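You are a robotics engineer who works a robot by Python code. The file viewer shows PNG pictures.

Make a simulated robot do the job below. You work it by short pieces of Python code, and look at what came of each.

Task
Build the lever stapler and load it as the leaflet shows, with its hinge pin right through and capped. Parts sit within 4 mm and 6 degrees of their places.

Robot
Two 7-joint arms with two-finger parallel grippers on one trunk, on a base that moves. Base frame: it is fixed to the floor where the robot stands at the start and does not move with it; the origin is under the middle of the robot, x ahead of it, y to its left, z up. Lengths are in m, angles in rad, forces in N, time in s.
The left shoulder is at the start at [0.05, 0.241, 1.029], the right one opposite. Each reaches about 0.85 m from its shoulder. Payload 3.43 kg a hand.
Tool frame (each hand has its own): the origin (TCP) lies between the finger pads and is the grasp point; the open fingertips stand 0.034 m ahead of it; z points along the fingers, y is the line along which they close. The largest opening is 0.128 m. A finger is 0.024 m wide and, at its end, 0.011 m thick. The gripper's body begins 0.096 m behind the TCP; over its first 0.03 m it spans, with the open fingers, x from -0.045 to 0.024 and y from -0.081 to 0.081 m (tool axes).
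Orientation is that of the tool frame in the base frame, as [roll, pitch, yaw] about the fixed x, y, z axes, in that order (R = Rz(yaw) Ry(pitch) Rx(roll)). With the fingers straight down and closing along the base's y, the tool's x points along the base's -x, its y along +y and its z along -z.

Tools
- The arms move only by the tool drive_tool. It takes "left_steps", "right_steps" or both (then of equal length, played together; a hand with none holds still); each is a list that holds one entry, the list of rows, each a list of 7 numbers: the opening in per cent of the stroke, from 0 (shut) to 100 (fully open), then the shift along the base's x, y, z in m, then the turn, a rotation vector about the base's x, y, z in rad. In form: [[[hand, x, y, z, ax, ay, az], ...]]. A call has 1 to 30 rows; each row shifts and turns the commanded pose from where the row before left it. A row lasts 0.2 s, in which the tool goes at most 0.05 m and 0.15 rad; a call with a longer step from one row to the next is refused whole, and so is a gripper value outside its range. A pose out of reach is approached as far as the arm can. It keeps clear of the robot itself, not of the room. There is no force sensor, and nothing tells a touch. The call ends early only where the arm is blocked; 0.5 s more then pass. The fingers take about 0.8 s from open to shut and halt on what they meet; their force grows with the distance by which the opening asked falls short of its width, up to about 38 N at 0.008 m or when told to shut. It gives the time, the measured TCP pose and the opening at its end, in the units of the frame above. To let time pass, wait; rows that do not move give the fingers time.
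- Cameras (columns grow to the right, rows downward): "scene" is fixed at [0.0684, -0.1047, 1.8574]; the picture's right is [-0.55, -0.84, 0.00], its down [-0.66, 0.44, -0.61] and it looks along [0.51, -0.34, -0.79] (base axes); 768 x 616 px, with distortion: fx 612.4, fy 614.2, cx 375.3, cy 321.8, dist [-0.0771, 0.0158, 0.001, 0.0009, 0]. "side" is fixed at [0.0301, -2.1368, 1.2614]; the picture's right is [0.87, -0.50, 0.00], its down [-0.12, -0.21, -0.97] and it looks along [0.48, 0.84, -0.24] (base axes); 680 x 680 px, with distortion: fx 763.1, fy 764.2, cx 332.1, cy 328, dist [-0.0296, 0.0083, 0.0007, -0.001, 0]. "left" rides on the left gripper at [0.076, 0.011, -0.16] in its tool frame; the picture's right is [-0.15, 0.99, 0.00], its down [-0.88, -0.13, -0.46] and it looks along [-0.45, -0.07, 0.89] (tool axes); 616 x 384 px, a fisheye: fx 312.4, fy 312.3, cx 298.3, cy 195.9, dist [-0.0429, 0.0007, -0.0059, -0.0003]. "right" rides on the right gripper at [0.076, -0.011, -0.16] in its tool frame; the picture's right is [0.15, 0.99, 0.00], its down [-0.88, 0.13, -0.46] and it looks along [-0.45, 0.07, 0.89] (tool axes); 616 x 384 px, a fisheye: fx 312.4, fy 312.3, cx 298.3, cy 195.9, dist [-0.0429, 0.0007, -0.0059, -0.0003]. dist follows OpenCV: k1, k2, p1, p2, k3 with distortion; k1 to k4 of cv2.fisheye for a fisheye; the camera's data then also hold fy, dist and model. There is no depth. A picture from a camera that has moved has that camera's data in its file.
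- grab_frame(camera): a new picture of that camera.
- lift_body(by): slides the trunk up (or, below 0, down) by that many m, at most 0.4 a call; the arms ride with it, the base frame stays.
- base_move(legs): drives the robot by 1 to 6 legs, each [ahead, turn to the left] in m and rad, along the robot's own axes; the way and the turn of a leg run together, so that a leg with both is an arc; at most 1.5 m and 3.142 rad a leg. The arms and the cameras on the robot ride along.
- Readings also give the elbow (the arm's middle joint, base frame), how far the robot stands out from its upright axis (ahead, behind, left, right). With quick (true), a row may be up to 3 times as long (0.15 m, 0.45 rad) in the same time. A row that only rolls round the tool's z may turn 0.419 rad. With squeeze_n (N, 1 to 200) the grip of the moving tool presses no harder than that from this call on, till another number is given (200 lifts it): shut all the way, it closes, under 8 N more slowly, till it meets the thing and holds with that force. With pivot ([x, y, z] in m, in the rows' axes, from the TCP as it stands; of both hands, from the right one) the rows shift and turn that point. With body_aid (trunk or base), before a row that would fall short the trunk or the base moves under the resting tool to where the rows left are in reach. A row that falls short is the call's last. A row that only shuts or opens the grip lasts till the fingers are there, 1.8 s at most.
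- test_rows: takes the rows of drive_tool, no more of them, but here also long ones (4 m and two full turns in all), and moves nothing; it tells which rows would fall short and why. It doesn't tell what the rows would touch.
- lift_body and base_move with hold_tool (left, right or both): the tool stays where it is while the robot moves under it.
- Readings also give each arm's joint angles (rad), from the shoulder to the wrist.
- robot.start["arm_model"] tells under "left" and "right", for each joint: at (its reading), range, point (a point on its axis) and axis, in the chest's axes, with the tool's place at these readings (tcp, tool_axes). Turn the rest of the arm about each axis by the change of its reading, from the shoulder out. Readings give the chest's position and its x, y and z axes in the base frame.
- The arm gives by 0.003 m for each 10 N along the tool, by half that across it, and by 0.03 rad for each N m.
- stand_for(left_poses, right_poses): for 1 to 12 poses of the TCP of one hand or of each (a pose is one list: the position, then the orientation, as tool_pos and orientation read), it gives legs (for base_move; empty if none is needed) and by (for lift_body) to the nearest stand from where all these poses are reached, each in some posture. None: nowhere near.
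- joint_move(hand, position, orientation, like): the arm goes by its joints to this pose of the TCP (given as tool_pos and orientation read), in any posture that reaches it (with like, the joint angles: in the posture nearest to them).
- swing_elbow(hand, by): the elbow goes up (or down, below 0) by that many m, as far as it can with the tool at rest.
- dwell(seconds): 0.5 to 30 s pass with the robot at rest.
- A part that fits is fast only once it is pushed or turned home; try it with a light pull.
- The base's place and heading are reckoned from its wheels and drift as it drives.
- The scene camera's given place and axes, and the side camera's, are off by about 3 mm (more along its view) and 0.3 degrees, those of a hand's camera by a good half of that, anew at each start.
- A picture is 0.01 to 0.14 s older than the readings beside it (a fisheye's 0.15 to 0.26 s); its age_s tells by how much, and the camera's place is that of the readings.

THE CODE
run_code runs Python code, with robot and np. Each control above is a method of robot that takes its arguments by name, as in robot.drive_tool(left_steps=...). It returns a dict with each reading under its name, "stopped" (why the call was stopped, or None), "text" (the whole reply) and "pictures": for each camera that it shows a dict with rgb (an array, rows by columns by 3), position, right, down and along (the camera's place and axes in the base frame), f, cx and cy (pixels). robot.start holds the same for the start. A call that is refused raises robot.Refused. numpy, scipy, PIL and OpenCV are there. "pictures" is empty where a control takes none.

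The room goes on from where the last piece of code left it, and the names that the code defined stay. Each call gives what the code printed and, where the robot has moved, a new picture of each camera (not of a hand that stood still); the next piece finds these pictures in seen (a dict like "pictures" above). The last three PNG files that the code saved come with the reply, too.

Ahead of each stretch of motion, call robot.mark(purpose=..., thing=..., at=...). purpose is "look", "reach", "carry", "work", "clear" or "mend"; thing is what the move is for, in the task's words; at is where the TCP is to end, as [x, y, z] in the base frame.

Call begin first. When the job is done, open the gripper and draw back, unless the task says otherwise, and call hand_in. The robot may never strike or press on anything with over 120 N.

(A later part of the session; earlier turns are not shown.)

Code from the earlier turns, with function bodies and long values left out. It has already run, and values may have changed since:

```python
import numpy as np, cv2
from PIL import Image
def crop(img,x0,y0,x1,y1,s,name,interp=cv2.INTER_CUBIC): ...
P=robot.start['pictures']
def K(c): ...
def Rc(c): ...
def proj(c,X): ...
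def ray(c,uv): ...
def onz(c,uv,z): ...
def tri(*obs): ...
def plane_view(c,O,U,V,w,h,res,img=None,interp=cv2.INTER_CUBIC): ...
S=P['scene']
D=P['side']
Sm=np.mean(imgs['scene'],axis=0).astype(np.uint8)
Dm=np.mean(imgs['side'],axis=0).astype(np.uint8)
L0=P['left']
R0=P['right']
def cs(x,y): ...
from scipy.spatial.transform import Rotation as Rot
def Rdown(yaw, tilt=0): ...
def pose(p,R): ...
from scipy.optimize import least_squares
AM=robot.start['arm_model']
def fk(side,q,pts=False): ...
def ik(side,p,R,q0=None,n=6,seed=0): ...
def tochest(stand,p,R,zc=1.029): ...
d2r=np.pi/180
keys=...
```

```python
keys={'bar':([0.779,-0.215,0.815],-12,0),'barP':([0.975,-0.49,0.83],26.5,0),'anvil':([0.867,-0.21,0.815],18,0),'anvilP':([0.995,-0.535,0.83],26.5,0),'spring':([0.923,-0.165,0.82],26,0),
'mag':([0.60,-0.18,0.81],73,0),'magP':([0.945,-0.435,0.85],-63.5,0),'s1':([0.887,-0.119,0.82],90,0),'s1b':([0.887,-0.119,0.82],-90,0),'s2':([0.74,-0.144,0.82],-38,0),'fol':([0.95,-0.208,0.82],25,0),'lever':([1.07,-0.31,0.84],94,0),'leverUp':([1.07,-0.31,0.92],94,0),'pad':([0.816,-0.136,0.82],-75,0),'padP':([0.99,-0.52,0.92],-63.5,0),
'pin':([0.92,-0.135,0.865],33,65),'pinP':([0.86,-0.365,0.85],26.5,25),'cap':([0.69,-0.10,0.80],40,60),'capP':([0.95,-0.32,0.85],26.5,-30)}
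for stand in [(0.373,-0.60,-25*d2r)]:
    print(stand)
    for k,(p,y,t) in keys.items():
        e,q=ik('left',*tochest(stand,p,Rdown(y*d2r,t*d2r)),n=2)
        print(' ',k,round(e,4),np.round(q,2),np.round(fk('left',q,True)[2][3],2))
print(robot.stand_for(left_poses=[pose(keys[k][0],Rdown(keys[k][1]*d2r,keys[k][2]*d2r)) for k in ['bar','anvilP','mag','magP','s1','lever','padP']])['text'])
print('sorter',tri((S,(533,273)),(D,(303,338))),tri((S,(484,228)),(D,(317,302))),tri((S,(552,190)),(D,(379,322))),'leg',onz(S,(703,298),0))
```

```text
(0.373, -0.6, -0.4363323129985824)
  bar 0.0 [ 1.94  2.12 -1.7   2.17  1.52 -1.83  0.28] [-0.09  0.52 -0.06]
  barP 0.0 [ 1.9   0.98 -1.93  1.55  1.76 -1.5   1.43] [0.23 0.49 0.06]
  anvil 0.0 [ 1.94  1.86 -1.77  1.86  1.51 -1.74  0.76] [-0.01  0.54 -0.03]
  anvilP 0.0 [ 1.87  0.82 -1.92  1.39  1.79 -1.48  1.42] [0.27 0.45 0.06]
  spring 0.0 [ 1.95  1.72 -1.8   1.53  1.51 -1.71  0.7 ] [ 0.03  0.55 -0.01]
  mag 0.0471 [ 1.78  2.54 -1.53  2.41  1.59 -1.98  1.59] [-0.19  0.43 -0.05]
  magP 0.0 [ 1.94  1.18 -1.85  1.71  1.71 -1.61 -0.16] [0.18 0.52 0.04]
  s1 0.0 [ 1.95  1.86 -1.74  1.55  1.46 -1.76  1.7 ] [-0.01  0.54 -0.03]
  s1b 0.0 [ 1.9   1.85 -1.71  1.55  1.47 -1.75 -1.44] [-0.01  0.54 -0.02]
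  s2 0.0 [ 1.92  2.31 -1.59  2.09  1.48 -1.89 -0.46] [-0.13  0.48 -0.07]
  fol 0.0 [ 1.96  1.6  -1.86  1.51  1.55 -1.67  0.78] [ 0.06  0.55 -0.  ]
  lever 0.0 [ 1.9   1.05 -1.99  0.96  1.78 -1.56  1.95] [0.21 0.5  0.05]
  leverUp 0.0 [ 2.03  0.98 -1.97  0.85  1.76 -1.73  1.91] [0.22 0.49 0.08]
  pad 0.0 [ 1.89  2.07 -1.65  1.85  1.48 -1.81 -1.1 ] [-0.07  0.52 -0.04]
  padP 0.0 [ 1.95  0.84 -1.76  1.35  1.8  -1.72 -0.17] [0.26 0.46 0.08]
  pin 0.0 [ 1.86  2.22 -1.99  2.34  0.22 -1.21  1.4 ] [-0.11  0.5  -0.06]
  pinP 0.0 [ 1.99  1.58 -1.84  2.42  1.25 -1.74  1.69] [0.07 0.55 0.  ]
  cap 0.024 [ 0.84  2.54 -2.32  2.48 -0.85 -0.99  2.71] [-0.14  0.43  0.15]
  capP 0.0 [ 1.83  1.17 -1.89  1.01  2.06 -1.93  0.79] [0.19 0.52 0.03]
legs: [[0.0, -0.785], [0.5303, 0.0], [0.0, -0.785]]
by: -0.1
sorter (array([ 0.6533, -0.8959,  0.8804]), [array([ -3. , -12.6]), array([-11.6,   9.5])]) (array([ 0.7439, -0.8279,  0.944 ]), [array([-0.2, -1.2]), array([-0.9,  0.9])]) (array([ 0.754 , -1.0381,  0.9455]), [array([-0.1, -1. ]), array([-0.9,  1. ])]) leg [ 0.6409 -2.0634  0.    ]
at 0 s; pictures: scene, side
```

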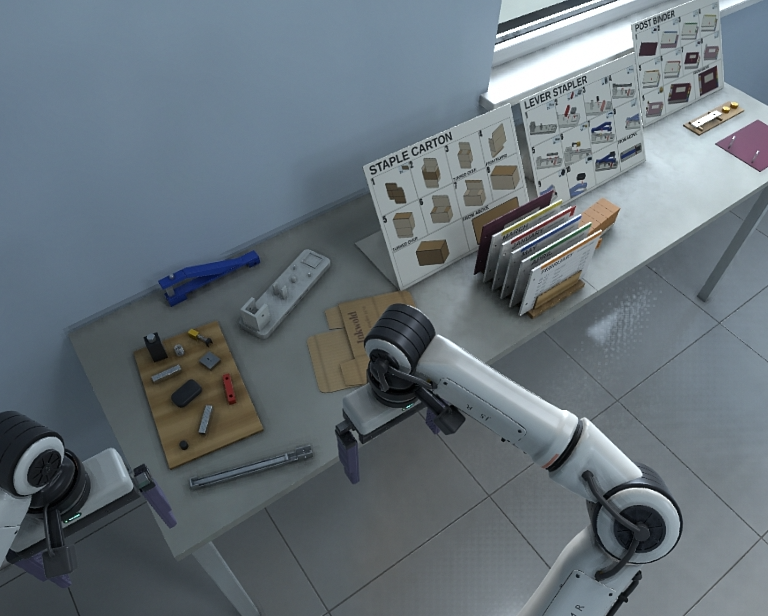

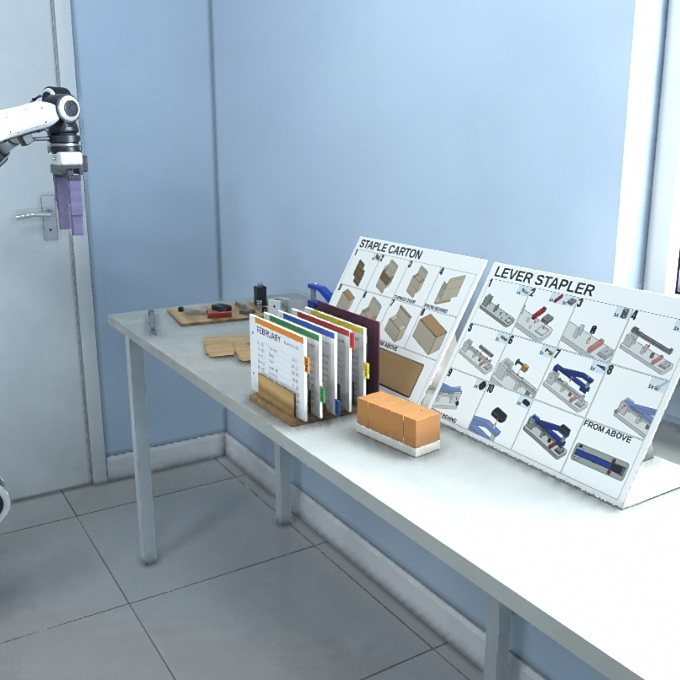

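```python
def rod(a,t):
    Kx=np.array([[0,-a[2],a[1]],[a[2],0,-a[0]],[-a[1],a[0],0]]); return np.eye(3)+np.sin(t)*Kx+(1-np.cos(t))*Kx@Kx
MM={s:dict(ax=np.array([np.array(a)/np.linalg.norm(a) for a in AM[s]['axis']]),pt=np.array(AM[s]['point']),at=np.array(AM[s]['at']),lim=np.array(AM[s]['range']),tcp=np.array(AM[s]['tcp']),T=np.array(AM[s]['tool_axes']).T) for s in AM}
def fkj(side,q):
    m=MM[side]; R=np.eye(3); t=np.zeros(3); ps=np.zeros((7,3)); ax=np.zeros((7,3))
    for i in range(7):
        p=m['pt'][i]; ps[i]=R@p+t; ax[i]=R@m['ax'][i]
        Ri=rod(m['ax'][i],q[i]-m['at'][i]); t=t+R@(p-Ri@p); R=R@Ri
    p=R@m['tcp']+t
    return p,R@m['T'],np.r_[np.cross(ax,p-ps).T,ax.T],ps
def ik2(side,p,R,q,it=120):
    lim=MM[side]['lim']; q=np.array(q,float)
    for k in range(it):
        pp,RR,J,ps=fkj(side,q); e=np.r_[p-pp,0.25*Rot.from_matrix(R@RR.T).as_rotvec()]; J=J*np.array([1,1,1,.25,.25,.25])[:,None]
        Ji=J.T@np.linalg.inv(J@J.T+2e-4*np.eye(6))
        g=np.exp(-(q-lim[:,0])/0.15)-np.exp(-(lim[:,1]-q)/0.15)
        dq=Ji@e+(np.eye(7)-np.linalg.pinv(J)@J)@g*(0.3 if k<it-15 else 0)
        dq*=min(1,0.3/np.abs(dq).max()); q=np.clip(q+dq,lim[:,0],lim[:,1])
    return np.linalg.norm(e),np.minimum(q-lim[:,0],lim[:,1]-q).min(),q,ps[3]
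qA=[2.0,1.0,-1.9,1.6,1.7,-1.6,1.0]
for stand,zc in [((0.373,-0.50,-25*d2r),1.13),((0.373,-0.55,-22*d2r),1.13),((0.373,-0.55,-22*d2r),1.03),((0.373,-0.60,-20*d2r),1.13),((0.373,-0.58,-20*d2r),1.18)]:
    print(np.round(stand,2),zc)
    for k,(p,y,t) in dict(mag=([0.605,-0.165,0.81],73,0),mag15=([0.605,-0.165,0.81],73,-15),mag30=([0.605,-0.165,0.81],73,-30),lever=keys['lever'],leverUp=keys['leverUp'],pinP=keys['pinP'],capP=keys['capP'],s2=keys['s2']).items():
        e,mg,q,el=ik2('left',*tochest(stand,p,Rdown(y*d2r,t*d2r),zc),qA)
        print('  ',k,round(e,4),round(mg,2),np.round(q,2),np.round(el,2))
```

```text
[ 0.37 -0.5  -0.44] 1.13
   mag 0.0955 0.0 [ 0.43  2.41 -1.67  2.51  0.9  -0.46  2.36] [-0.04  0.46  0.2 ]
   mag15 0.0 0.05 [ 0.42  2.38 -1.7   2.47  2.02 -0.34  1.22] [-0.04  0.47  0.19]
   mag30 0.0 0.23 [ 0.71  2.34 -1.85  2.25  2.38 -0.71  0.82] [-0.08  0.48  0.15]
   lever 0.0 0.63 [ 1.61  0.91 -1.85  1.02  1.72 -1.37  2.17] [0.26 0.47 0.  ]
   leverUp 0.0 0.5 [ 1.8   0.91 -1.91  1.03  1.77 -1.51  2.17] [0.25 0.47 0.04]
   pinP 0.0 0.19 [ 1.69  1.13 -1.97  2.32  1.03 -1.56  2.15] [0.2  0.51 0.01]
   capP 0.0 0.39 [ 1.62  1.01 -1.94  1.09  2.17 -1.62  0.9 ] [0.23 0.49 0.  ]
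   s2 0.0 0.19 [ 1.39  2.15 -1.76  2.32  1.4  -1.25 -0.04] [-0.1   0.51  0.02]
[ 0.37 -0.55 -0.38] 1.13
   mag 0.0131 0.0 [ 0.42  2.4  -1.65  2.51  1.18 -0.4   2.02] [-0.04  0.47  0.19]
   mag15 0.0 0.19 [ 0.55  2.38 -1.71  2.32  2.12 -0.52  1.06] [-0.06  0.47  0.18]
   mag30 0.0 0.25 [ 0.82  2.31 -1.84  2.09  2.35 -0.88  0.8 ] [-0.1   0.48  0.13]
   lever 0.0 0.63 [ 1.59  0.89 -1.84  0.92  1.74 -1.38  2.04] [ 0.26  0.47 -0.  ]
   leverUp 0.0 0.49 [ 1.79  0.89 -1.91  0.94  1.78 -1.52  2.05] [0.26 0.47 0.04]
   pinP 0.0 0.18 [ 1.65  1.25 -1.92  2.33  0.99 -1.52  2.  ] [0.16 0.53 0.  ]
   capP 0.0 0.34 [ 1.63  0.98 -1.98  0.98  2.18 -1.66  0.78] [0.24 0.49 0.  ]
   s2 0.0 0.32 [ 1.43  2.14 -1.77  2.19  1.45 -1.27 -0.21] [-0.1   0.51  0.02]
[ 0.37 -0.55 -0.38] 1.03
   mag 0.0356 0.0 [ 1.7   2.57 -1.5   2.51  1.62 -1.73  1.56] [-0.2   0.43 -0.03]
   mag15 0.0339 0.0 [ 1.51  2.57 -1.53  2.38  1.87 -1.59  1.37] [-0.2   0.43  0.02]
   mag30 0.0026 0.0 [ 0.99  2.57 -1.6   2.17  2.31 -1.28  0.97] [-0.16  0.43  0.14]
   lever 0.0 0.46 [ 1.83  0.88 -1.93  0.93  1.8  -1.55  2.04] [0.26 0.47 0.05]
   leverUp 0.0 0.33 [ 2.01  0.81 -2.04  0.82  1.89 -1.67  1.98] [0.26 0.45 0.09]
   pinP 0.0 0.16 [ 2.1   1.26 -2.02  2.35  1.32 -1.65  1.9 ] [0.15 0.53 0.05]
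   capP 0.0 0.2 [ 1.93  0.98 -2.14  1.02  2.26 -1.81  0.84] [0.23 0.49 0.05]
   s2 0.0 0.29 [ 1.3   2.21 -1.34  2.22  1.7  -1.49 -0.25] [-0.11  0.5   0.05]
[ 0.37 -0.6  -0.35] 1.13
   mag 0.0 0.12 [ 0.42  2.4  -1.64  2.39  1.54 -0.37  1.6 ] [-0.04  0.47  0.2 ]
   mag15 0.0 0.21 [ 0.68  2.36 -1.73  2.16  2.16 -0.69  0.94] [-0.08  0.47  0.16]
   mag30 0.0 0.29 [ 0.96  2.28 -1.86  1.92  2.31 -1.06  0.77] [-0.11  0.49  0.1 ]
   lever 0.0 0.62 [ 1.58  0.88 -1.84  0.82  1.75 -1.39  1.91] [ 0.26  0.47 -0.  ]
   leverUp 0.0 0.48 [ 1.77  0.88 -1.9   0.84  1.78 -1.53  1.91] [0.26 0.47 0.04]
   pinP 0.0 0.18 [ 1.61  1.4  -1.88  2.33  0.96 -1.47  1.83] [ 0.12  0.54 -0.  ]
   capP 0.0 0.3 [ 1.63  0.96 -2.02  0.86  2.18 -1.71  0.64] [0.24 0.48 0.  ]
   s2 0.0 0.44 [ 1.46  2.13 -1.77  2.05  1.49 -1.28 -0.38] [-0.1   0.51  0.01]
[ 0.37 -0.58 -0.35] 1.18
   mag 0.0 0.14 [ 0.66  2.22 -1.83  2.37  1.11 -0.51  1.97] [-0.06  0.5   0.13]
   mag15 0.0 0.35 [ 0.78  2.22 -1.87  2.16  1.94 -0.59  1.14] [-0.07  0.5   0.12]
   mag30 0.0 0.39 [ 1.03  2.17 -2.01  1.91  2.25 -0.92  0.8 ] [-0.09  0.51  0.07]
   lever 0.0 0.71 [ 1.47  0.82 -1.82  0.77  1.75 -1.3   1.93] [ 0.27  0.45 -0.03]
   leverUp 0.0 0.57 [ 1.65  0.86 -1.86  0.86  1.76 -1.44  1.96] [0.27 0.46 0.01]
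   pinP 0.0 0.25 [ 1.44  1.28 -1.88  2.27  0.83 -1.41  1.95] [ 0.16  0.53 -0.02]
   capP 0.0 0.37 [ 1.47  0.9  -1.93  0.81  2.16 -1.63  0.64] [ 0.26  0.47 -0.03]
   s2 0.0 0.46 [ 1.39  2.03 -1.9   2.05  1.4  -1.1  -0.27] [-0.07  0.53  0.02]
at 0 s; pictures: none, as the robot has not moved
```

```python
def simlegs(legs,s=(0,0,0)):
    x,y,h=s
    for d,t in legs:
        if abs(t)<1e-6: x+=d*np.cos(h); y+=d*np.sin(h)
        else: r=d/t; x+=r*(np.sin(h+t)-np.sin(h)); y-=r*(np.cos(h+t)-np.cos(h))
        h+=t
    return np.array([x,y,h])
mk=lambda v:[[0.0,v[0]],[v[1],0.0],[0.2,-21*d2r-v[0]]]
s=least_squares(lambda v:(simlegs(mk(v))-[0.30,-0.555,0])[:2],[-1.2,0.4]); legs=[[float(a),float(b)] for a,b in mk(s.x)]; print(legs,simlegs(legs))
robot.mark(purpose='reach',thing='stapler parts',at=[0.72,-0.68,1.25])
r=robot.lift_body(by=0.12); print(r['stopped'])
r=robot.base_move(legs=legs); print(r['text'])
```

```text
[[0.0, -1.2002398728345893], [0.4483477934031068, 0.0], [0.2, 0.8337207299157801]] [ 0.3    -0.555  -0.3665]
None
t: 10.2
left_tool_pos: [0.7271, -0.68, 1.253]
left_orientation: [3.141, 0.0, 2.779]
left_opening: 0.1278
left_joint angles: [2.274, 0.101, -1.545, 0.984, 2.142, -2.012, 1.025]
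left_elbow: [0.6612, -0.4198, 1.3498]
right_tool_pos: [0.5377, -1.0081, 1.2119]
right_orientation: [3.141, 0.001, 2.782]
right_opening: 0.128
right_joint angles: [-0.206, 2.346, 0.628, 1.593, -0.782, 1.803, -2.686]
right_elbow: [0.2482, -1.0206, 1.3648]
trunk travel left (down, up): [-0.32, 0.081]
robot x, y, heading: [0.3111, -0.5535, -0.361]
stands out: [0.486, 0.28, 0.316, 0.528]
chest position: [0.305, -0.5557, 1.1499]
chest axes: [[0.9356, -0.3532, -0.0002], [0.3532, 0.9356, -0.0001], [0.0002, 0.0, 1.0]]
at 10 s; pictures: scene, right, left, side
```

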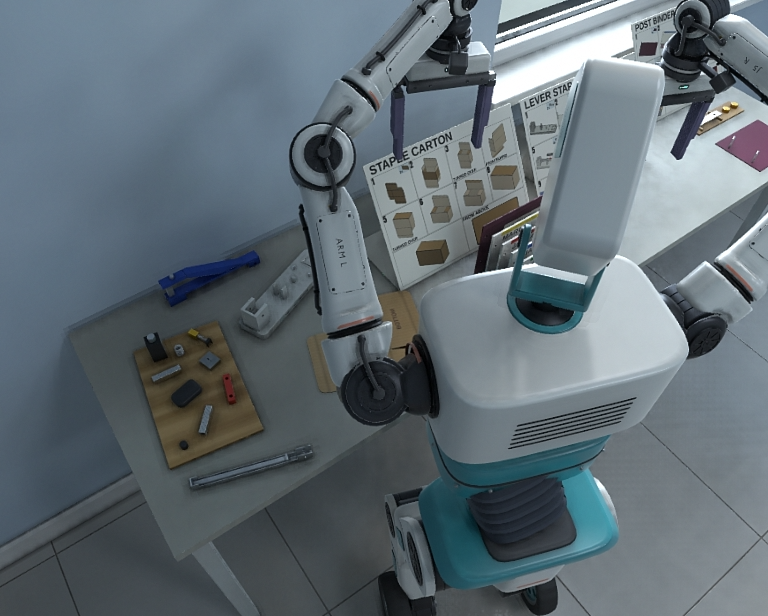

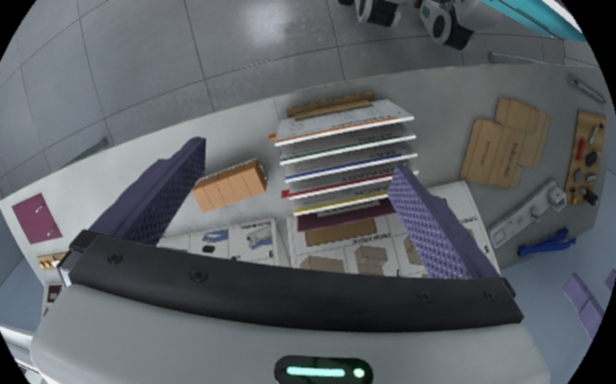

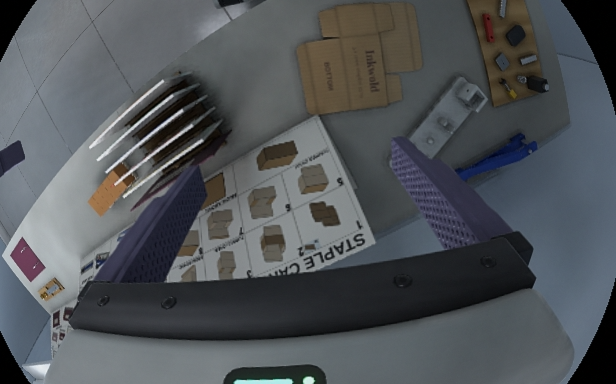

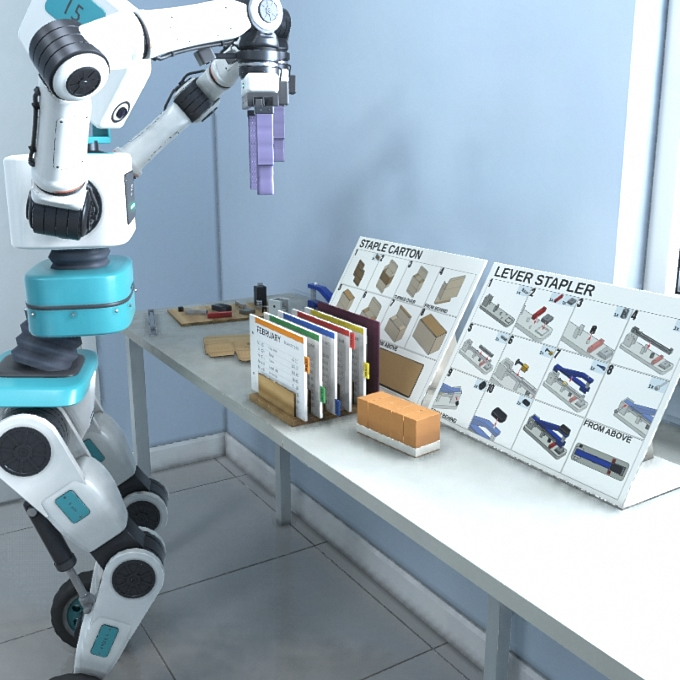

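```python
r=robot.base_move(legs=[[0.065,0.0]]); print(r['text'])
from scipy.spatial.transform import Slerp
def E2R(e): return Rot.from_euler('xyz',e).as_matrix()
ST={'p':np.array(r['left_tool_pos']),'R':E2R(r['left_orientation']),'g':100.0}
LAST=r
def rows_for(wps,v=0.04,w=0.12,st=None,smooth=True,ease=True):
    st=st or ST
    ps=[st['p']]+[np.array(x[0],float) for x in wps]; Rs=[st['R']]; gs=[st['g']]
    for x in wps:
        Rs.append(x[1] if len(x)>1 and x[1] is not None else Rs[-1]); gs.append(x[2] if len(x)>2 and x[2] is not None else gs[-1])
    seg=[max(np.linalg.norm(ps[i+1]-ps[i])/v,Rot.from_matrix(Rs[i+1]@Rs[i].T).magnitude()/w,1e-3) for i in range(len(wps))]
    T=np.r_[0,np.cumsum(seg)]; n=int(np.ceil(T[-1]+(1.0 if ease and T[-1]>1.5 else 0)))
    wts=np.ones(n)
    if ease and n>2: wts[0]=wts[-1]=0.5
    ts=np.r_[0,np.cumsum(wts)]/wts.sum()*T[-1]; ts[-1]=T[-1]
    Pp=np.array([np.interp(ts,T,np.array(ps)[:,k]) for k in range(3)]).T
    if smooth and len(wps)>1 and n>3:
        Q=Pp.copy(); Q[1:-1]=0.25*Pp[:-2]+0.5*Pp[1:-1]+0.25*Pp[2:]; Q[1]=Pp[1]; Q[-2]=Pp[-2]; Pp=Q
    RR=Slerp(T,Rot.from_matrix(np.array(Rs)))(np.clip(ts,0,T[-1])); G=np.interp(ts,T,gs)
    rows=[[float(np.clip(G[i+1],0,100))]+list(map(float,Pp[i+1]-Pp[i]))+list(map(float,(RR[i+1]*RR[i].inv()).as_rotvec())) for i in range(n)]
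    return rows,dict(p=ps[-1].copy(),R=Rs[-1].copy(),g=gs[-1])
def test(wps,**k):
    rows,_=rows_for(wps,**k)
    if len(rows)>30: rows,_=rows_for(wps,v=0.1,w=0.3,st=k.get('st'))
    print(len(rows),robot.test_rows(left_steps=[rows])['text'])
def report(r):
    p=np.array(r['left_tool_pos']); R=E2R(r['left_orientation'])
    print('t',r['t'],'stop',r['stopped'],'p',p,'err mm',np.round((p-ST['p'])*1000,1),'rot deg',np.round(Rot.from_matrix(R@ST['R'].T).as_rotvec()/d2r,2),'open',r['left_opening'],'q',r['left_joint angles'],'el',r['left_elbow'])
def go(wps,squeeze=None,**k):
    global LAST
    rows,end=rows_for(wps,**k)
    for i in range(0,len(rows),30):
        kw={} if squeeze is None else {'squeeze_n':squeeze}
        r=robot.drive_tool(left_steps=[rows[i:i+30]],**kw); LAST=r
        if r['stopped']:
            print('STOPPED',r['text']); ST.update(end); report(r)
            ST['p']=np.array(r['left_tool_pos']); ST['R']=E2R(r['left_orientation']); raise RuntimeError('stopped')
    ST.update(end); report(r); return r
def grip(g,squeeze=None):
    global LAST
    kw={} if squeeze is None else {'squeeze_n':squeeze}
    r=robot.drive_tool(left_steps=[[[float(g),0,0,0,0,0,0]]],**kw); ST['g']=float(g); LAST=r; report(r); return r
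mm2g=lambda mm: mm/128*100
VIEWS={}
def snap(name,cam='left',n=3):
    ims=[]
    for i in range(n):
        r=robot.grab_frame(camera=cam); c=dict(r['pictures'][cam]); ims.append(c['rgb'].astype(np.float32))
    c['f32']=np.mean(ims[1:] if n>2 else ims,axis=0); c['rgb']=np.clip(c['f32']+0.5,0,255).astype(np.uint8)
    rr=r if 'left_tool_pos' in r else LAST
    c['tp']=np.array(rr['left_tool_pos']); c['tR']=E2R(rr['left_orientation']); c['open']=rr['left_opening']
    VIEWS[name]=c; return c
c=snap('v0')
for n,p in [('bar',[0.779,-0.215,0.79]),('pin',[0.939,-0.124,0.85]),('c3',[0.9739,-0.5735,0.785])]: print(n,proj(c,p))
test([([0.86,-0.58,1.08],Rdown(10*d2r)),([0.90,-0.47,0.93],Rdown(26*d2r),80),([0.78,-0.215,0.89],Rdown(-12*d2r),40)])
```

```text
t: 11.5
left_tool_pos: [0.7877, -0.7032, 1.2515]
left_orientation: [-3.141, 0.0, 2.779]
left_opening: 0.1278
left_joint angles: [2.274, 0.101, -1.545, 0.986, 2.142, -2.011, 1.025]
left_elbow: [0.7169, -0.4433, 1.3506]
right_tool_pos: [0.5971, -1.0303, 1.2129]
right_orientation: [3.141, 0.001, 2.782]
right_opening: 0.128
right_joint angles: [-0.206, 2.346, 0.628, 1.593, -0.782, 1.803, -2.686]
right_elbow: [0.3085, -1.0427, 1.367]
trunk travel left (down, up): [-0.32, 0.081]
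robot x, y, heading: [0.3636, -0.5796, -0.359]
stands out: [0.487, 0.28, 0.316, 0.528]
chest position: [0.3653, -0.5784, 1.1491]
chest axes: [[0.9351, -0.3544, -0.0007], [0.3544, 0.9351, 0.0], [0.0006, -0.0003, 1.0]]
bar [[487.6227   1.2842]]
pin [[548.4284  57.2165]]
c3 [[393.017  136.1884]]
19 every row is in reach
at 12 s; pictures: scene, right, left, side
```

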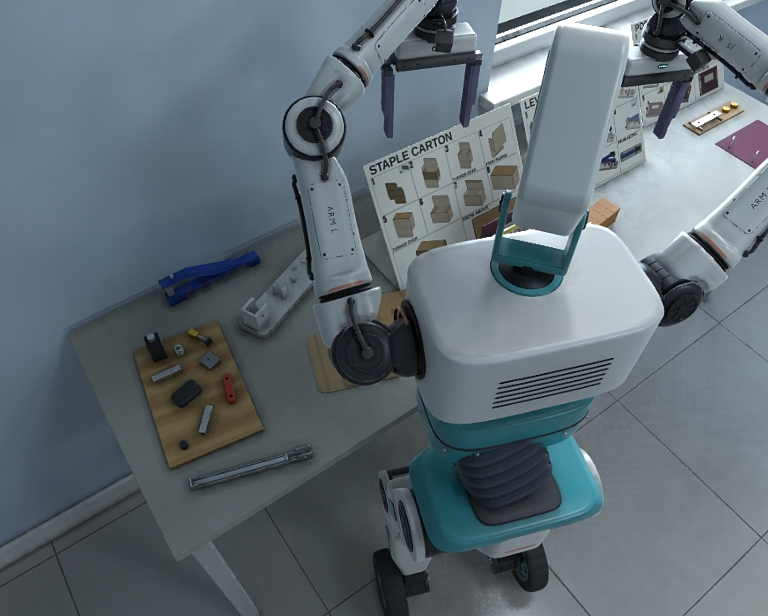

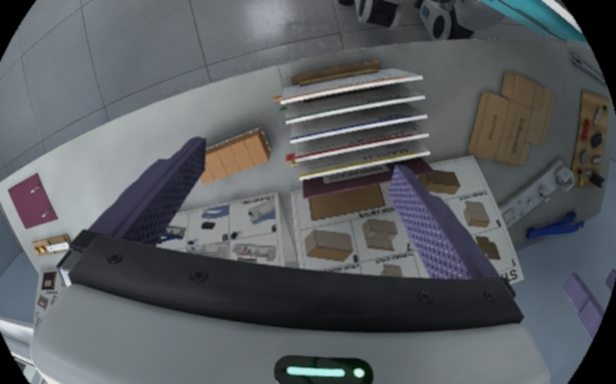

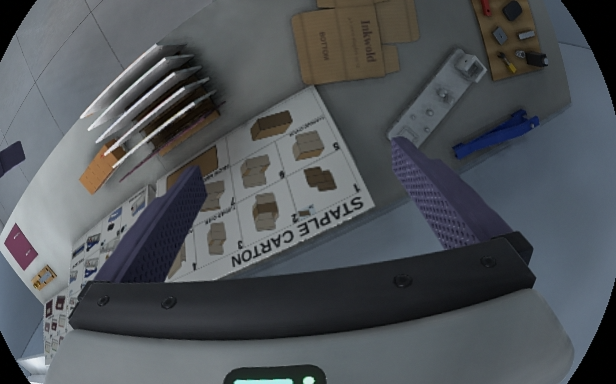

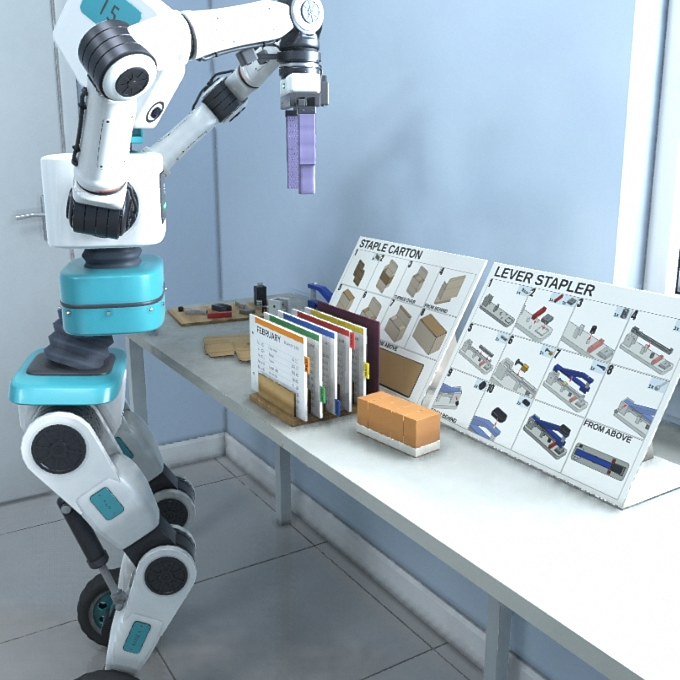

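```python
robot.mark(purpose='reach',thing='red bar',at=[0.78,-0.215,0.815])
go([([0.86,-0.56,1.08],Rdown(8*d2r)),([0.95,-0.46,0.91],Rdown(26*d2r),100)])
c=snap('v1')
def enh(img,gain=None):
    img=img.astype(np.float32)
    if gain is None: gain=235/np.percentile(img,99.5)
    return np.clip(img*gain,0,255).astype(np.uint8)
def show(c,x0,y0,x1,y1,s,name,pts=None,lines=None,gain=None,grid=True):
    im=c.get('f32',c['rgb'].astype(np.float32))
    M=np.array([[s,0,-x0*s],[0,s,-y0*s]],float)
    im=cv2.warpAffine(im,M,(int((x1-x0)*s),int((y1-y0)*s)),flags=cv2.INTER_CUBIC); im=enh(im,gain).copy()
    f=lambda uv:(int(round((uv[0]-x0)*s*16)),int(round((uv[1]-y0)*s*16)))
    if grid:
        stp=10 if s>=5 else 20
        for u in range(int(np.ceil(x0/stp))*stp,x1,stp):
            cv2.line(im,(int((u-x0)*s),0),(int((u-x0)*s),6),(255,255,0),1); cv2.putText(im,str(u),(int((u-x0)*s)-12,18),0,0.38,(255,255,0),1)
        for u in range(int(np.ceil(y0/stp))*stp,y1,stp):
            cv2.line(im,(0,int((u-y0)*s)),(6,int((u-y0)*s)),(255,255,0),1); cv2.putText(im,str(u),(8,int((u-y0)*s)+4),0,0.38,(255,255,0),1)
    if pts is not None:
        for uv in proj(c,pts): cv2.circle(im,f(uv),32,(0,255,0),-1,cv2.LINE_AA,4)
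    for k,L in enumerate(lines or []):
        L=np.array(L,float); L=np.concatenate([np.linspace(L[i],L[i+1],6) for i in range(len(L)-1)])
        uv=proj(c,L); cv2.polylines(im,[np.array([f(a) for a in uv],np.int32)],False,(0,255,0),1,cv2.LINE_AA,4)
    Image.fromarray(im).save(name); return im
show(c,130,40,480,260,4,'a.png');
```

```text
t 14.7 stop None p [ 0.9491 -0.4565  0.911 ] err mm [-0.9  3.5  1. ] rot deg [-0.03  0.11 -0.18] open 0.1278 q [1.92, 0.883, -2.086, 1.567, 1.798, -1.337, 1.412] el [0.7661, -0.2291, 1.2093]
at 15 s; pictures: scene, left, side, a.png
```

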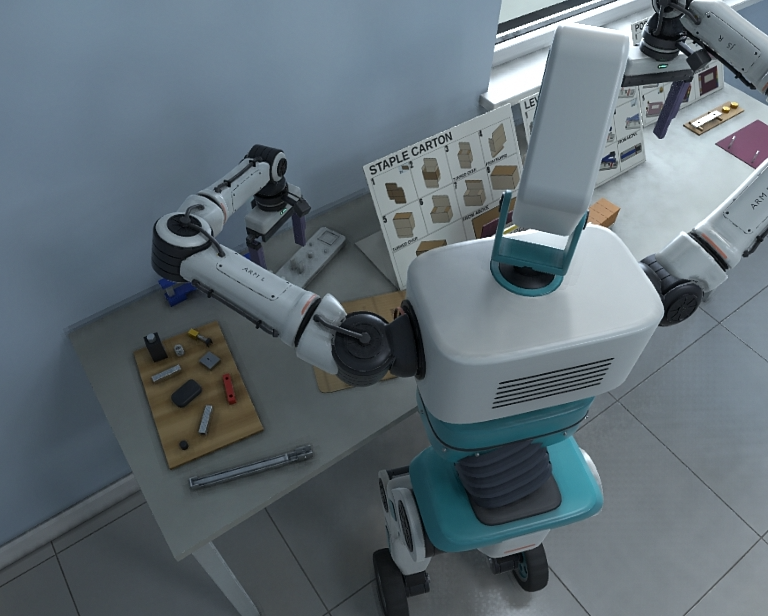

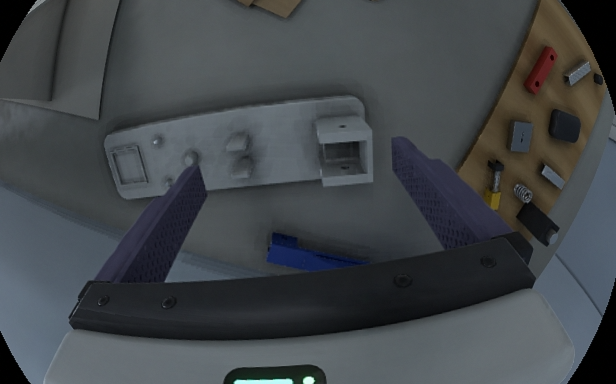

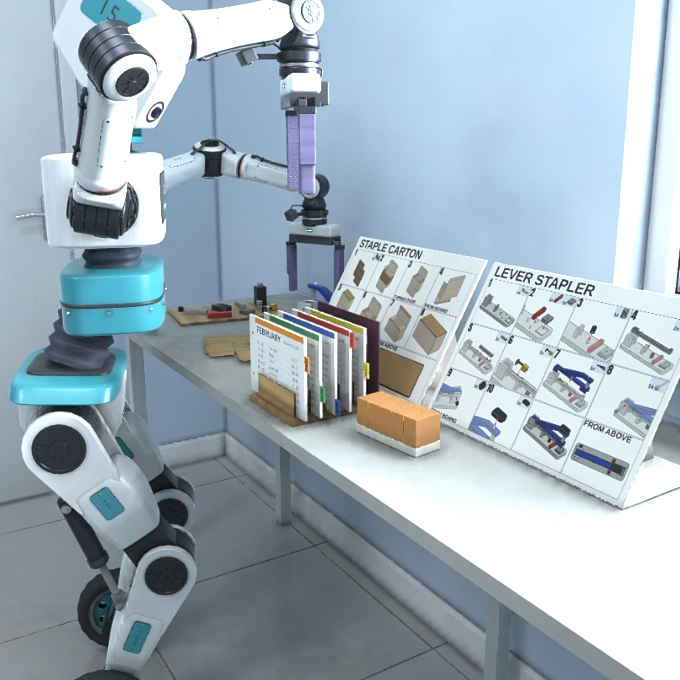

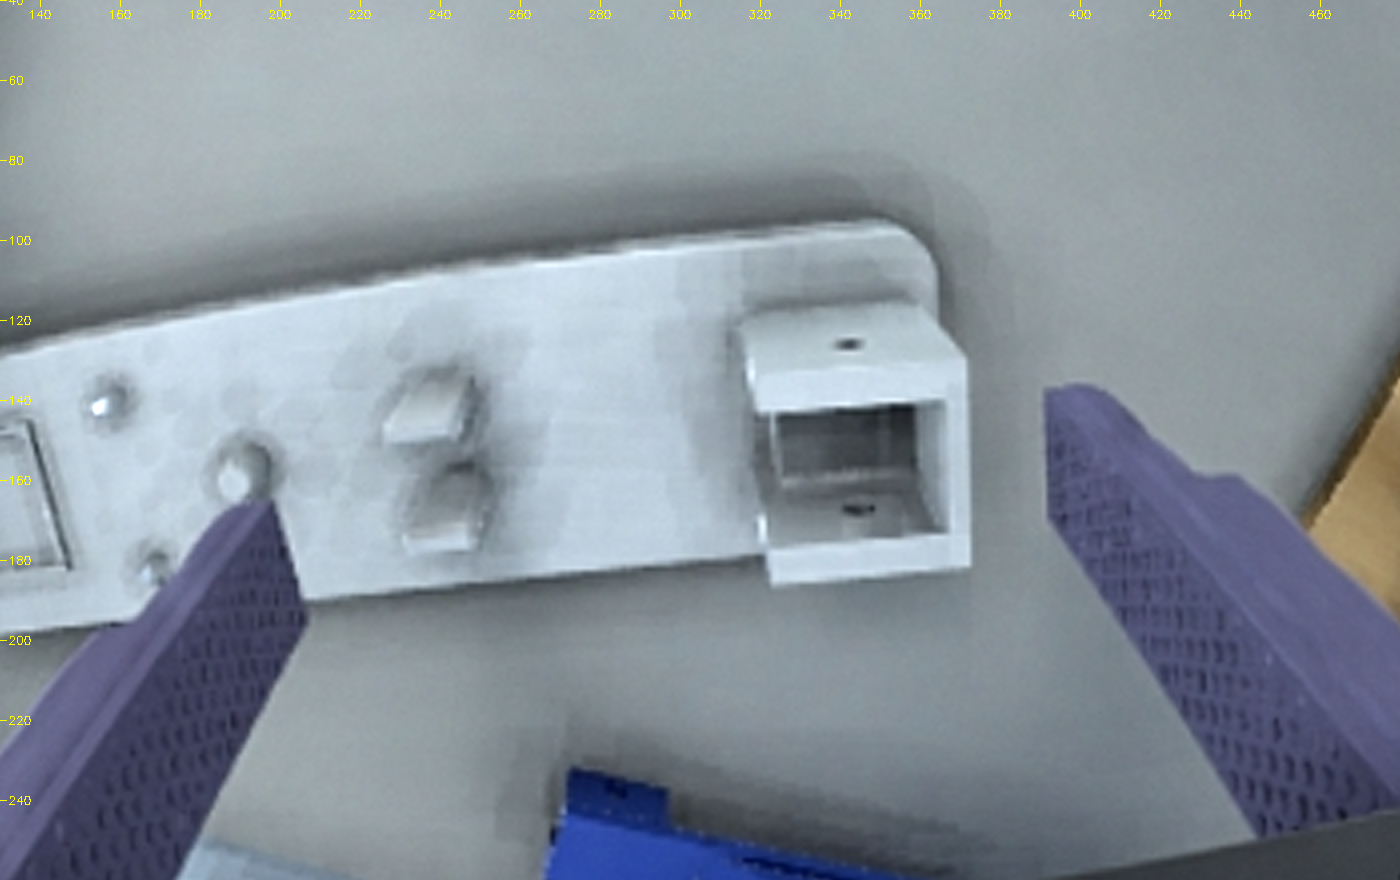

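```python
s1=snap('s1','scene'); d1=snap('d1','side')
a=cv2.resize(Sm[190:400,120:400],None,fx=3,fy=3,interpolation=cv2.INTER_CUBIC); b=cv2.resize(s1['rgb'][190:400,120:400],None,fx=3,fy=3,interpolation=cv2.INTER_CUBIC)
Image.fromarray(enh(np.vstack([a,b]))).save('a.png')
a=cv2.resize(Dm[230:350,200:380],None,fx=5,fy=5,interpolation=cv2.INTER_CUBIC); b=cv2.resize(d1['rgb'][230:350,200:380],None,fx=5,fy=5,interpolation=cv2.INTER_CUBIC)
Image.fromarray(enh(np.vstack([a,b]))).save('b.png')
def top(c,x1,y1,w,h,z,res,name=None,gain=None,tick=0.01,lines=None):
    # picture with +x up, +y left; top-left corner at (x1,y1)
    im=enh(plane_view(c,[x1,y1,z],[0,-1,0],[-1,0,0],w,h,res,c.get('f32',c['rgb'])),gain).copy()
    for k in range(int(np.ceil((y1-w)/tick)),int(np.floor(y1/tick))+1):
        u=int(round((y1-k*tick)/res)); cv2.line(im,(u,0),(u,6),(255,255,0),1); cv2.putText(im,'%d'%round(k*tick*1000),(u-16,18),0,0.35,(255,255,0),1)
    for k in range(int(np.ceil((x1-h)/tick)),int(np.floor(x1/tick))+1):
        u=int(round((x1-k*tick)/res)); cv2.line(im,(0,u),(6,u),(255,255,0),1); cv2.putText(im,'%d'%round(k*tick*1000),(8,u+4),0,0.35,(255,255,0),1)
    for L in lines or []:
        cv2.polylines(im,[np.array([[(y1-p[1])/res*16,(x1-p[0])/res*16] for p in L],np.int32)],False,(0,255,0),1,cv2.LINE_AA,4)
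    if name: Image.fromarray(im).save(name)
    return im
ims=[top(VIEWS[k],1.15,-0.05,0.65,0.45,0.785,0.0008,tick=0.05) for k in ['v0','v1']]
Image.fromarray(np.vstack(ims)).save('c.png')
```

```text
at 15 s; pictures: a.png, b.png, c.png
```

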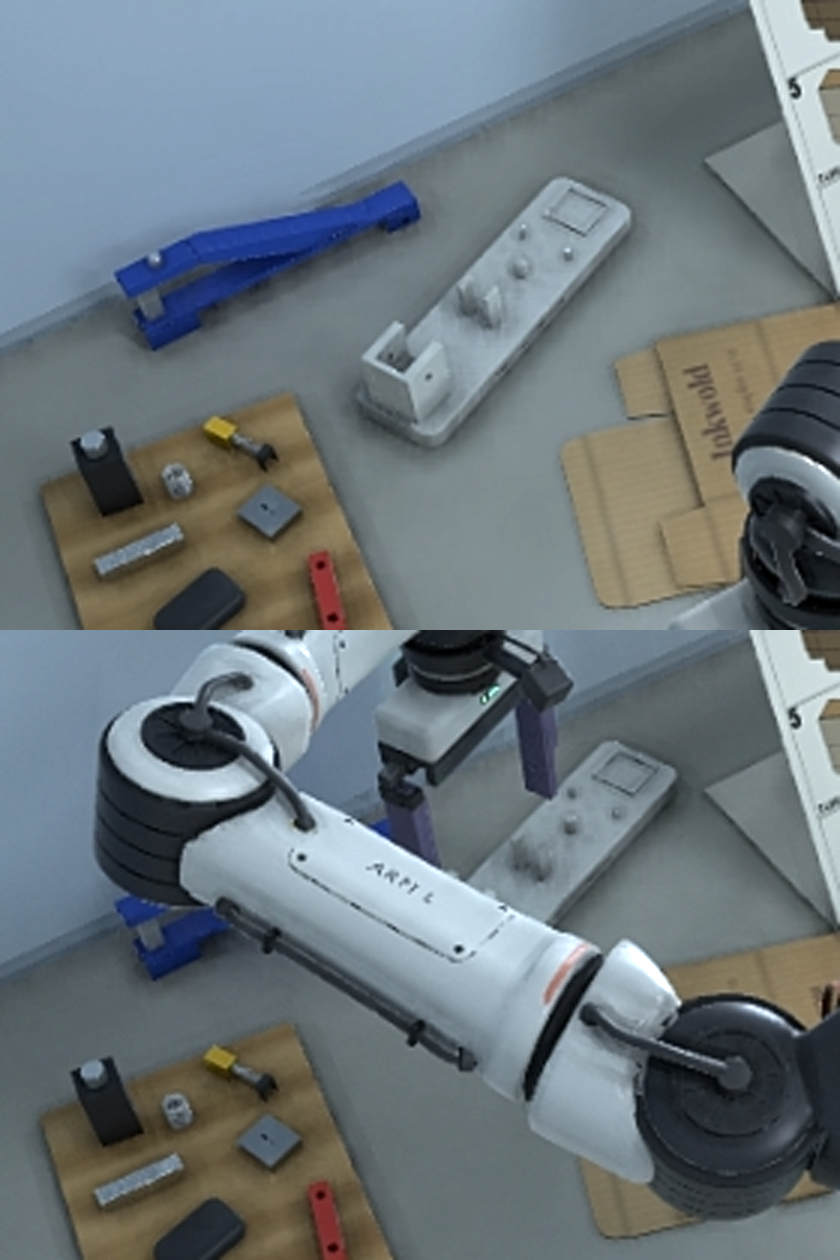

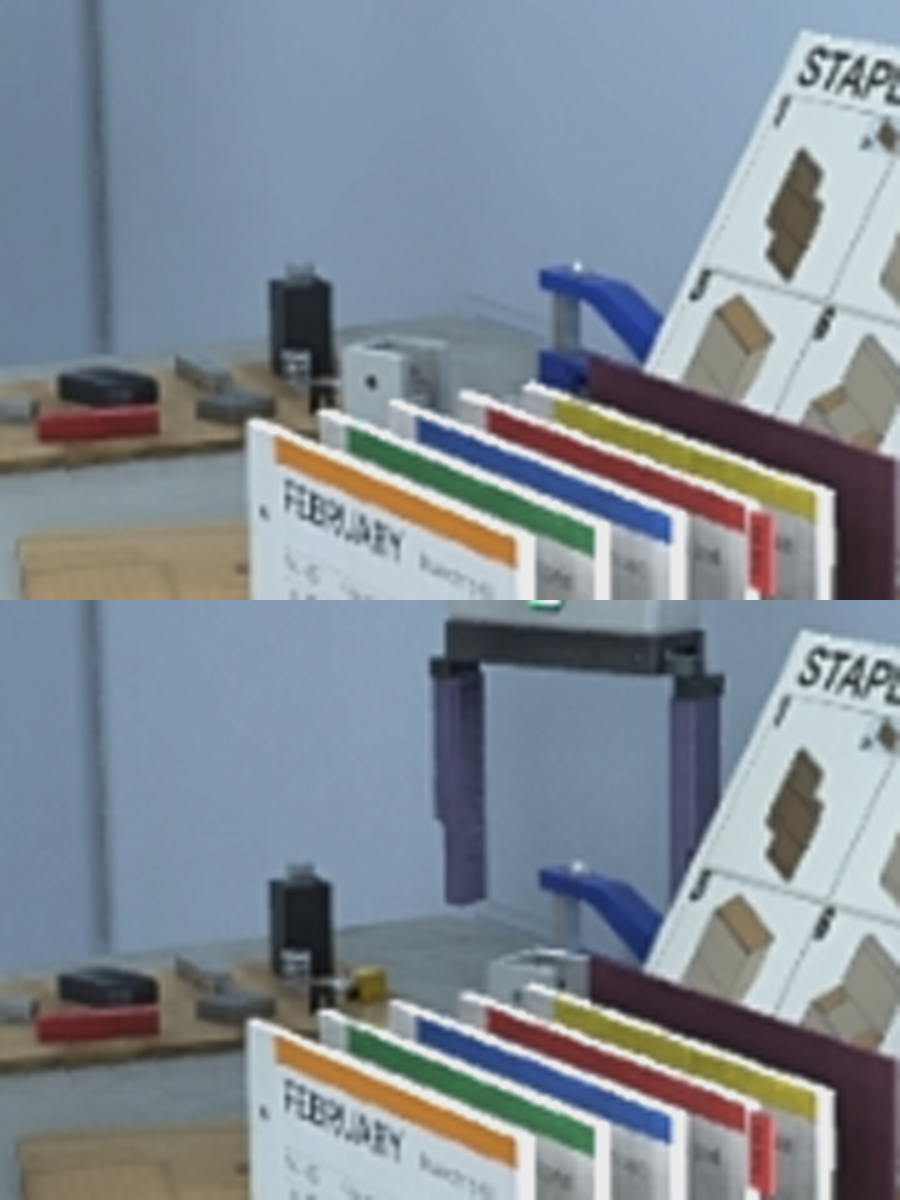

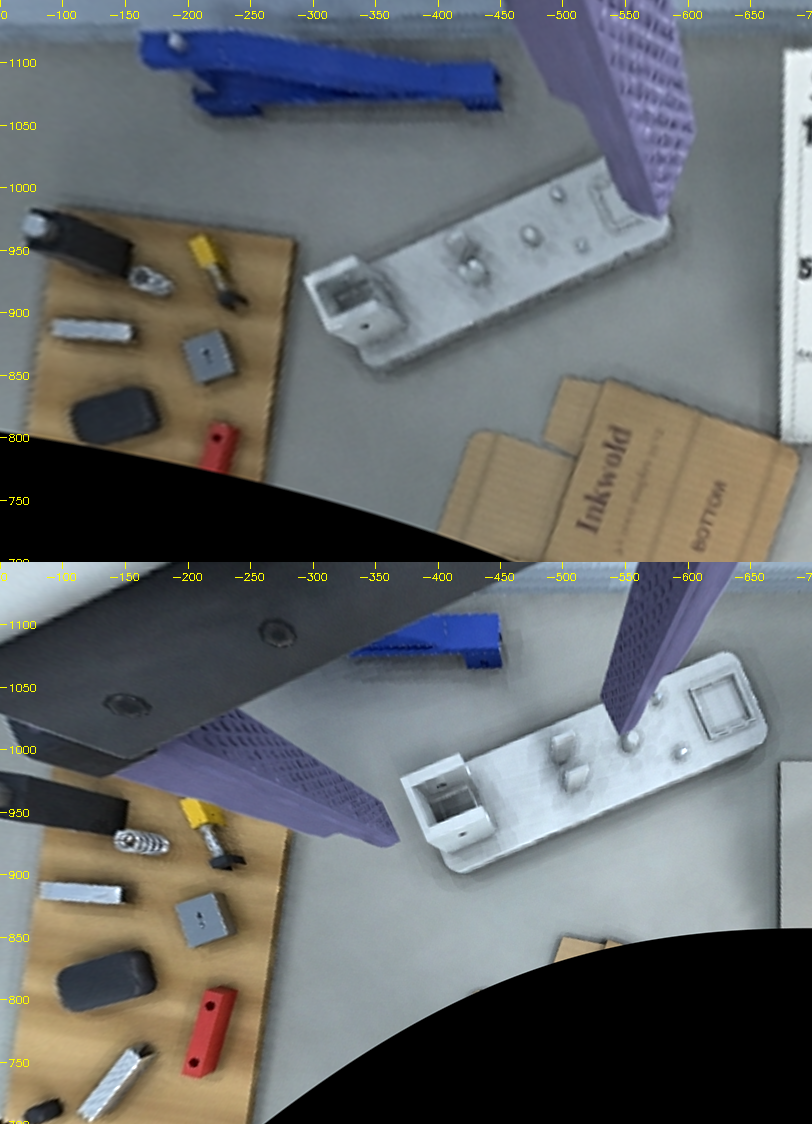

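```python
robot.mark(purpose='reach',thing='stapler base',at=[0.978,-0.49,0.808])
go([([0.978,-0.492,0.875],Rdown(-66*d2r),mm2g(104))],w=0.2 if False else 0.14)
c=snap('v2')
show(c,150,0,450,270,4,'a.png');
```

```text
t 18.6 stop None p [ 0.9768 -0.4926  0.8753] err mm [-1.2 -0.6  0.3] rot deg [0.12 0.02 0.02] open 0.1079 q [1.766, 0.744, -2.011, 1.374, 1.777, -1.304, -0.218] el [0.7883, -0.2709, 1.1868]
at 19 s; pictures: scene, left, side, a.png
```

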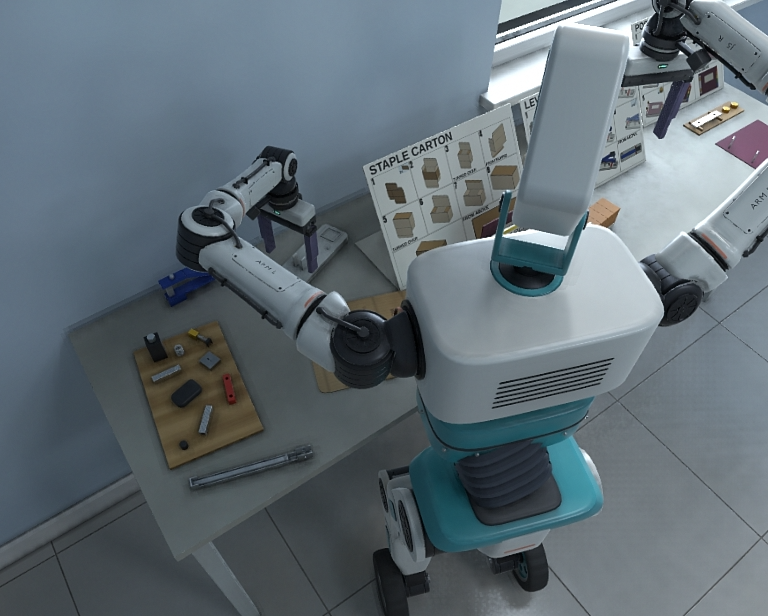

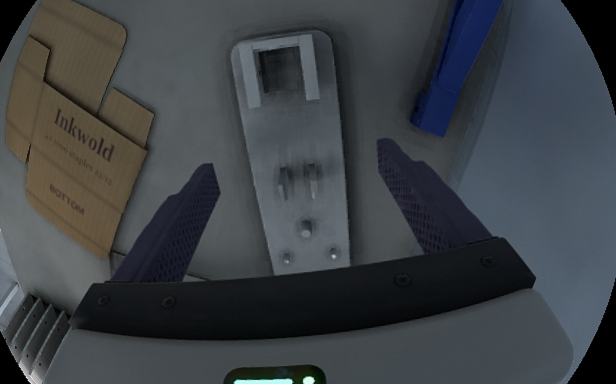

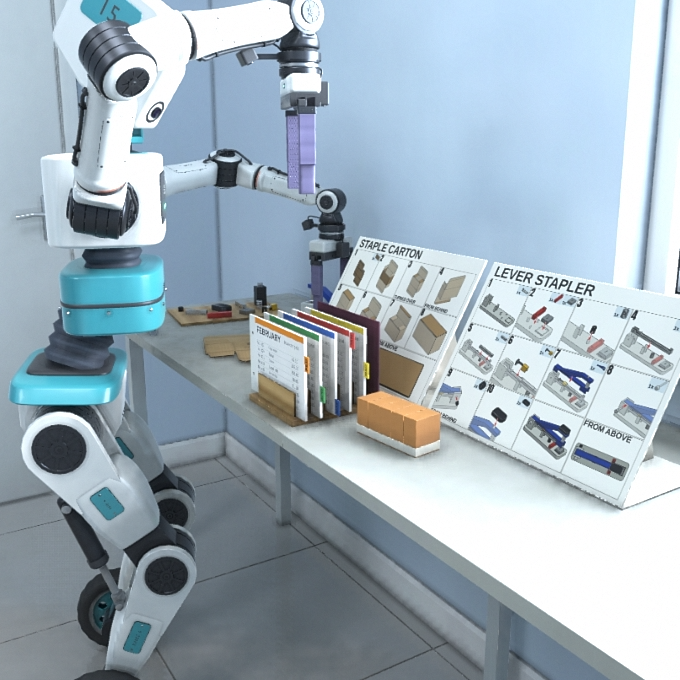

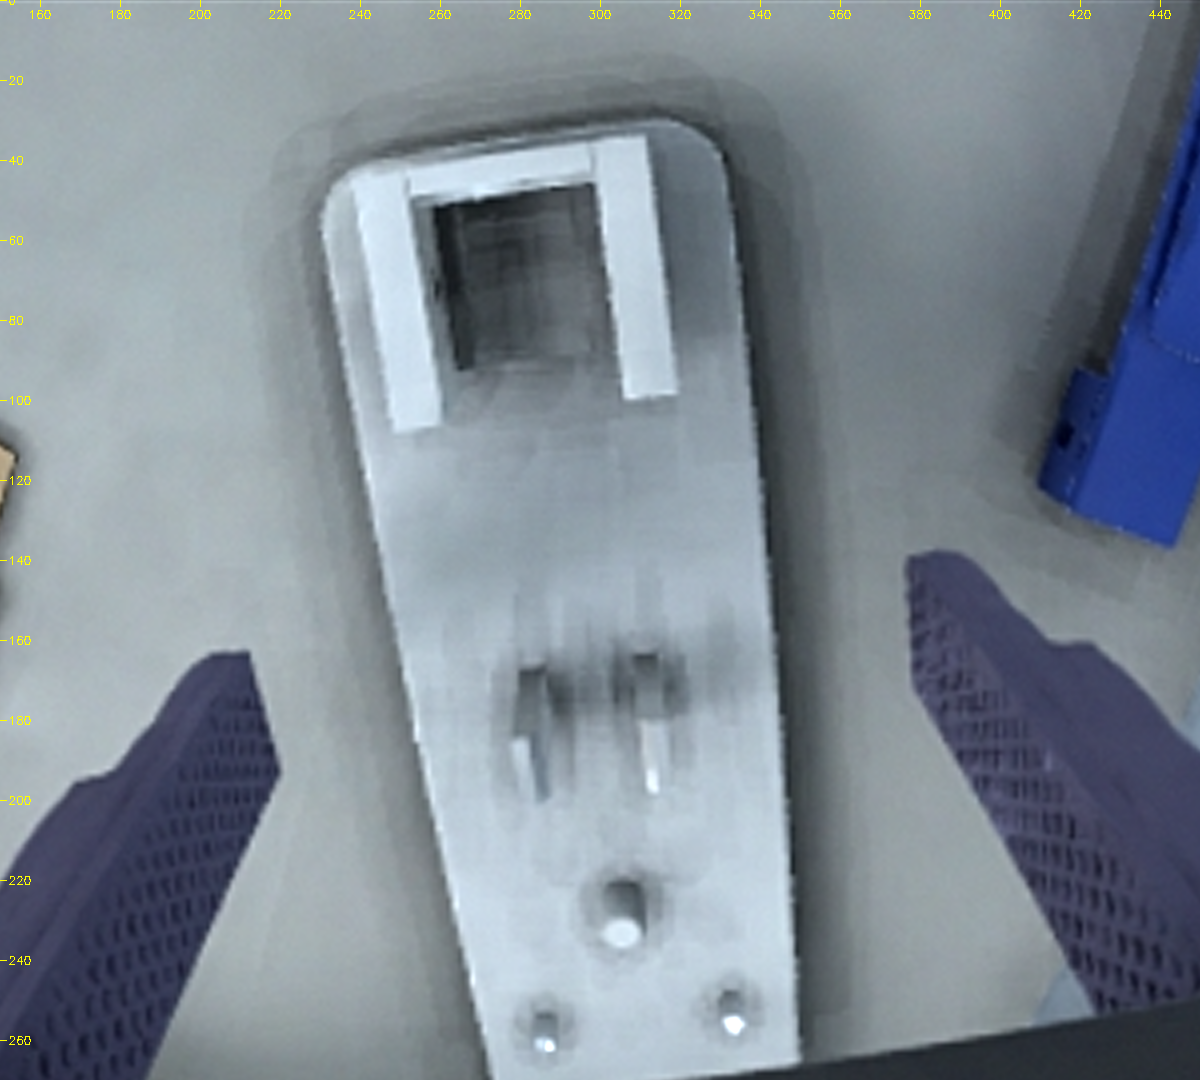

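```python
v1=VIEWS['v1']; v2=VIEWS['v2']
F={'nOF':((319.2,134.5),(248.5,108.5)),'nIF':((319.5,143),(260.5,106.5)),'fIF':((322,177),(306,100)),'fOF':((322.8,186.2),(319.5,98.3)),'fOR':((372.8,181.5),(311.5,34)),'nOR':((371.5,129.5),(238.5,44.5)),
'sp':((188.3,160),(305.5,233.3)),'pn':((155,141.7),(286.3,260.8)),'pf':((168,183.7),(333.5,256))}
for k,(a,b) in F.items(): print(k,*tri((v1,a),(v2,b)))
def intool(c):
    d=dict(c); d['position']=c['tR'].T@(c['position']-c['tp'])
    for k in ['right','down','along']: d[k]=c['tR'].T@c[k]
    return d
for c in (VIEWS['v0'],v1,v2):
    t=intool(c); print(t['position'],t['right'],t['down'],t['along'])
for c,pp in ((v1,[(198,165.5),(206.8,194.5),(391.5,137),(392,169.5)]),(v2,[(212.3,163),(220,193),(376.5,139.5),(378,171)])):
    print(c['open']); print(onz(intool(c),pp,0.034))
show(v1,100,110,260,210,8,'a.png'); show(v1,300,90,400,200,10,'b.png'); show(v2,225,20,345,125,10,'c.png');
```

```text
nOF [ 0.9335 -0.4532  0.8594] [array([-7.9,  4.4]), array([-5.9, -9.1])]
nIF [ 0.9398 -0.4507  0.8579] [array([-7.8,  4.4]), array([-5.9, -9.1])]
fIF [ 0.9641 -0.4403  0.8588] [array([-7.1,  4.4]), array([-5.8, -9. ])]
fOF [ 0.9711 -0.4372  0.8589] [array([-6.9,  4.4]), array([-5.9, -9.1])]
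fOR [ 0.9565 -0.4018  0.856 ] [array([-7.7,  3.5]), array([-5.7, -9.5])]
nOR [ 0.9182 -0.418   0.8547] [array([-7.8,  3. ]), array([-5.2, -8.6])]
sp [ 0.9964 -0.5495  0.8232] [array([-4.2,  4.1]), array([-3.7, -5.4])]
pn [ 0.99   -0.5871  0.8167] [array([-3.7,  3.7]), array([-3.1, -4.6])]
pf [ 1.0263 -0.5662  0.8227] [array([-3.7,  4.2]), array([-3.6, -5.1])]
[ 0.0761  0.0114 -0.1591] [-0.1463  0.9892 -0.0015] [-0.8805 -0.1309 -0.4555] [-0.4508 -0.0654  0.8902]
[ 0.0765  0.01   -0.1587] [-0.1495  0.9888 -0.0008] [-0.8792 -0.1332 -0.4573] [-0.4524 -0.0676  0.8893]
[ 0.0772  0.0121 -0.1604] [-0.1462  0.9892 -0.0001] [-0.8799 -0.1301 -0.457 ] [-0.452  -0.0667  0.8895]
0.1278
[[ 0.0121 -0.0694  0.034 ]
 [-0.0106 -0.0692  0.034 ]
 [ 0.0125  0.0628  0.034 ]
 [-0.011   0.0623  0.034 ]]
0.1079
[[ 0.0121 -0.0571  0.034 ]
 [-0.0112 -0.0574  0.034 ]
 [ 0.0123  0.0549  0.034 ]
 [-0.0106  0.0548  0.034 ]]
at 19 s; pictures: a.png, b.png, c.png
```

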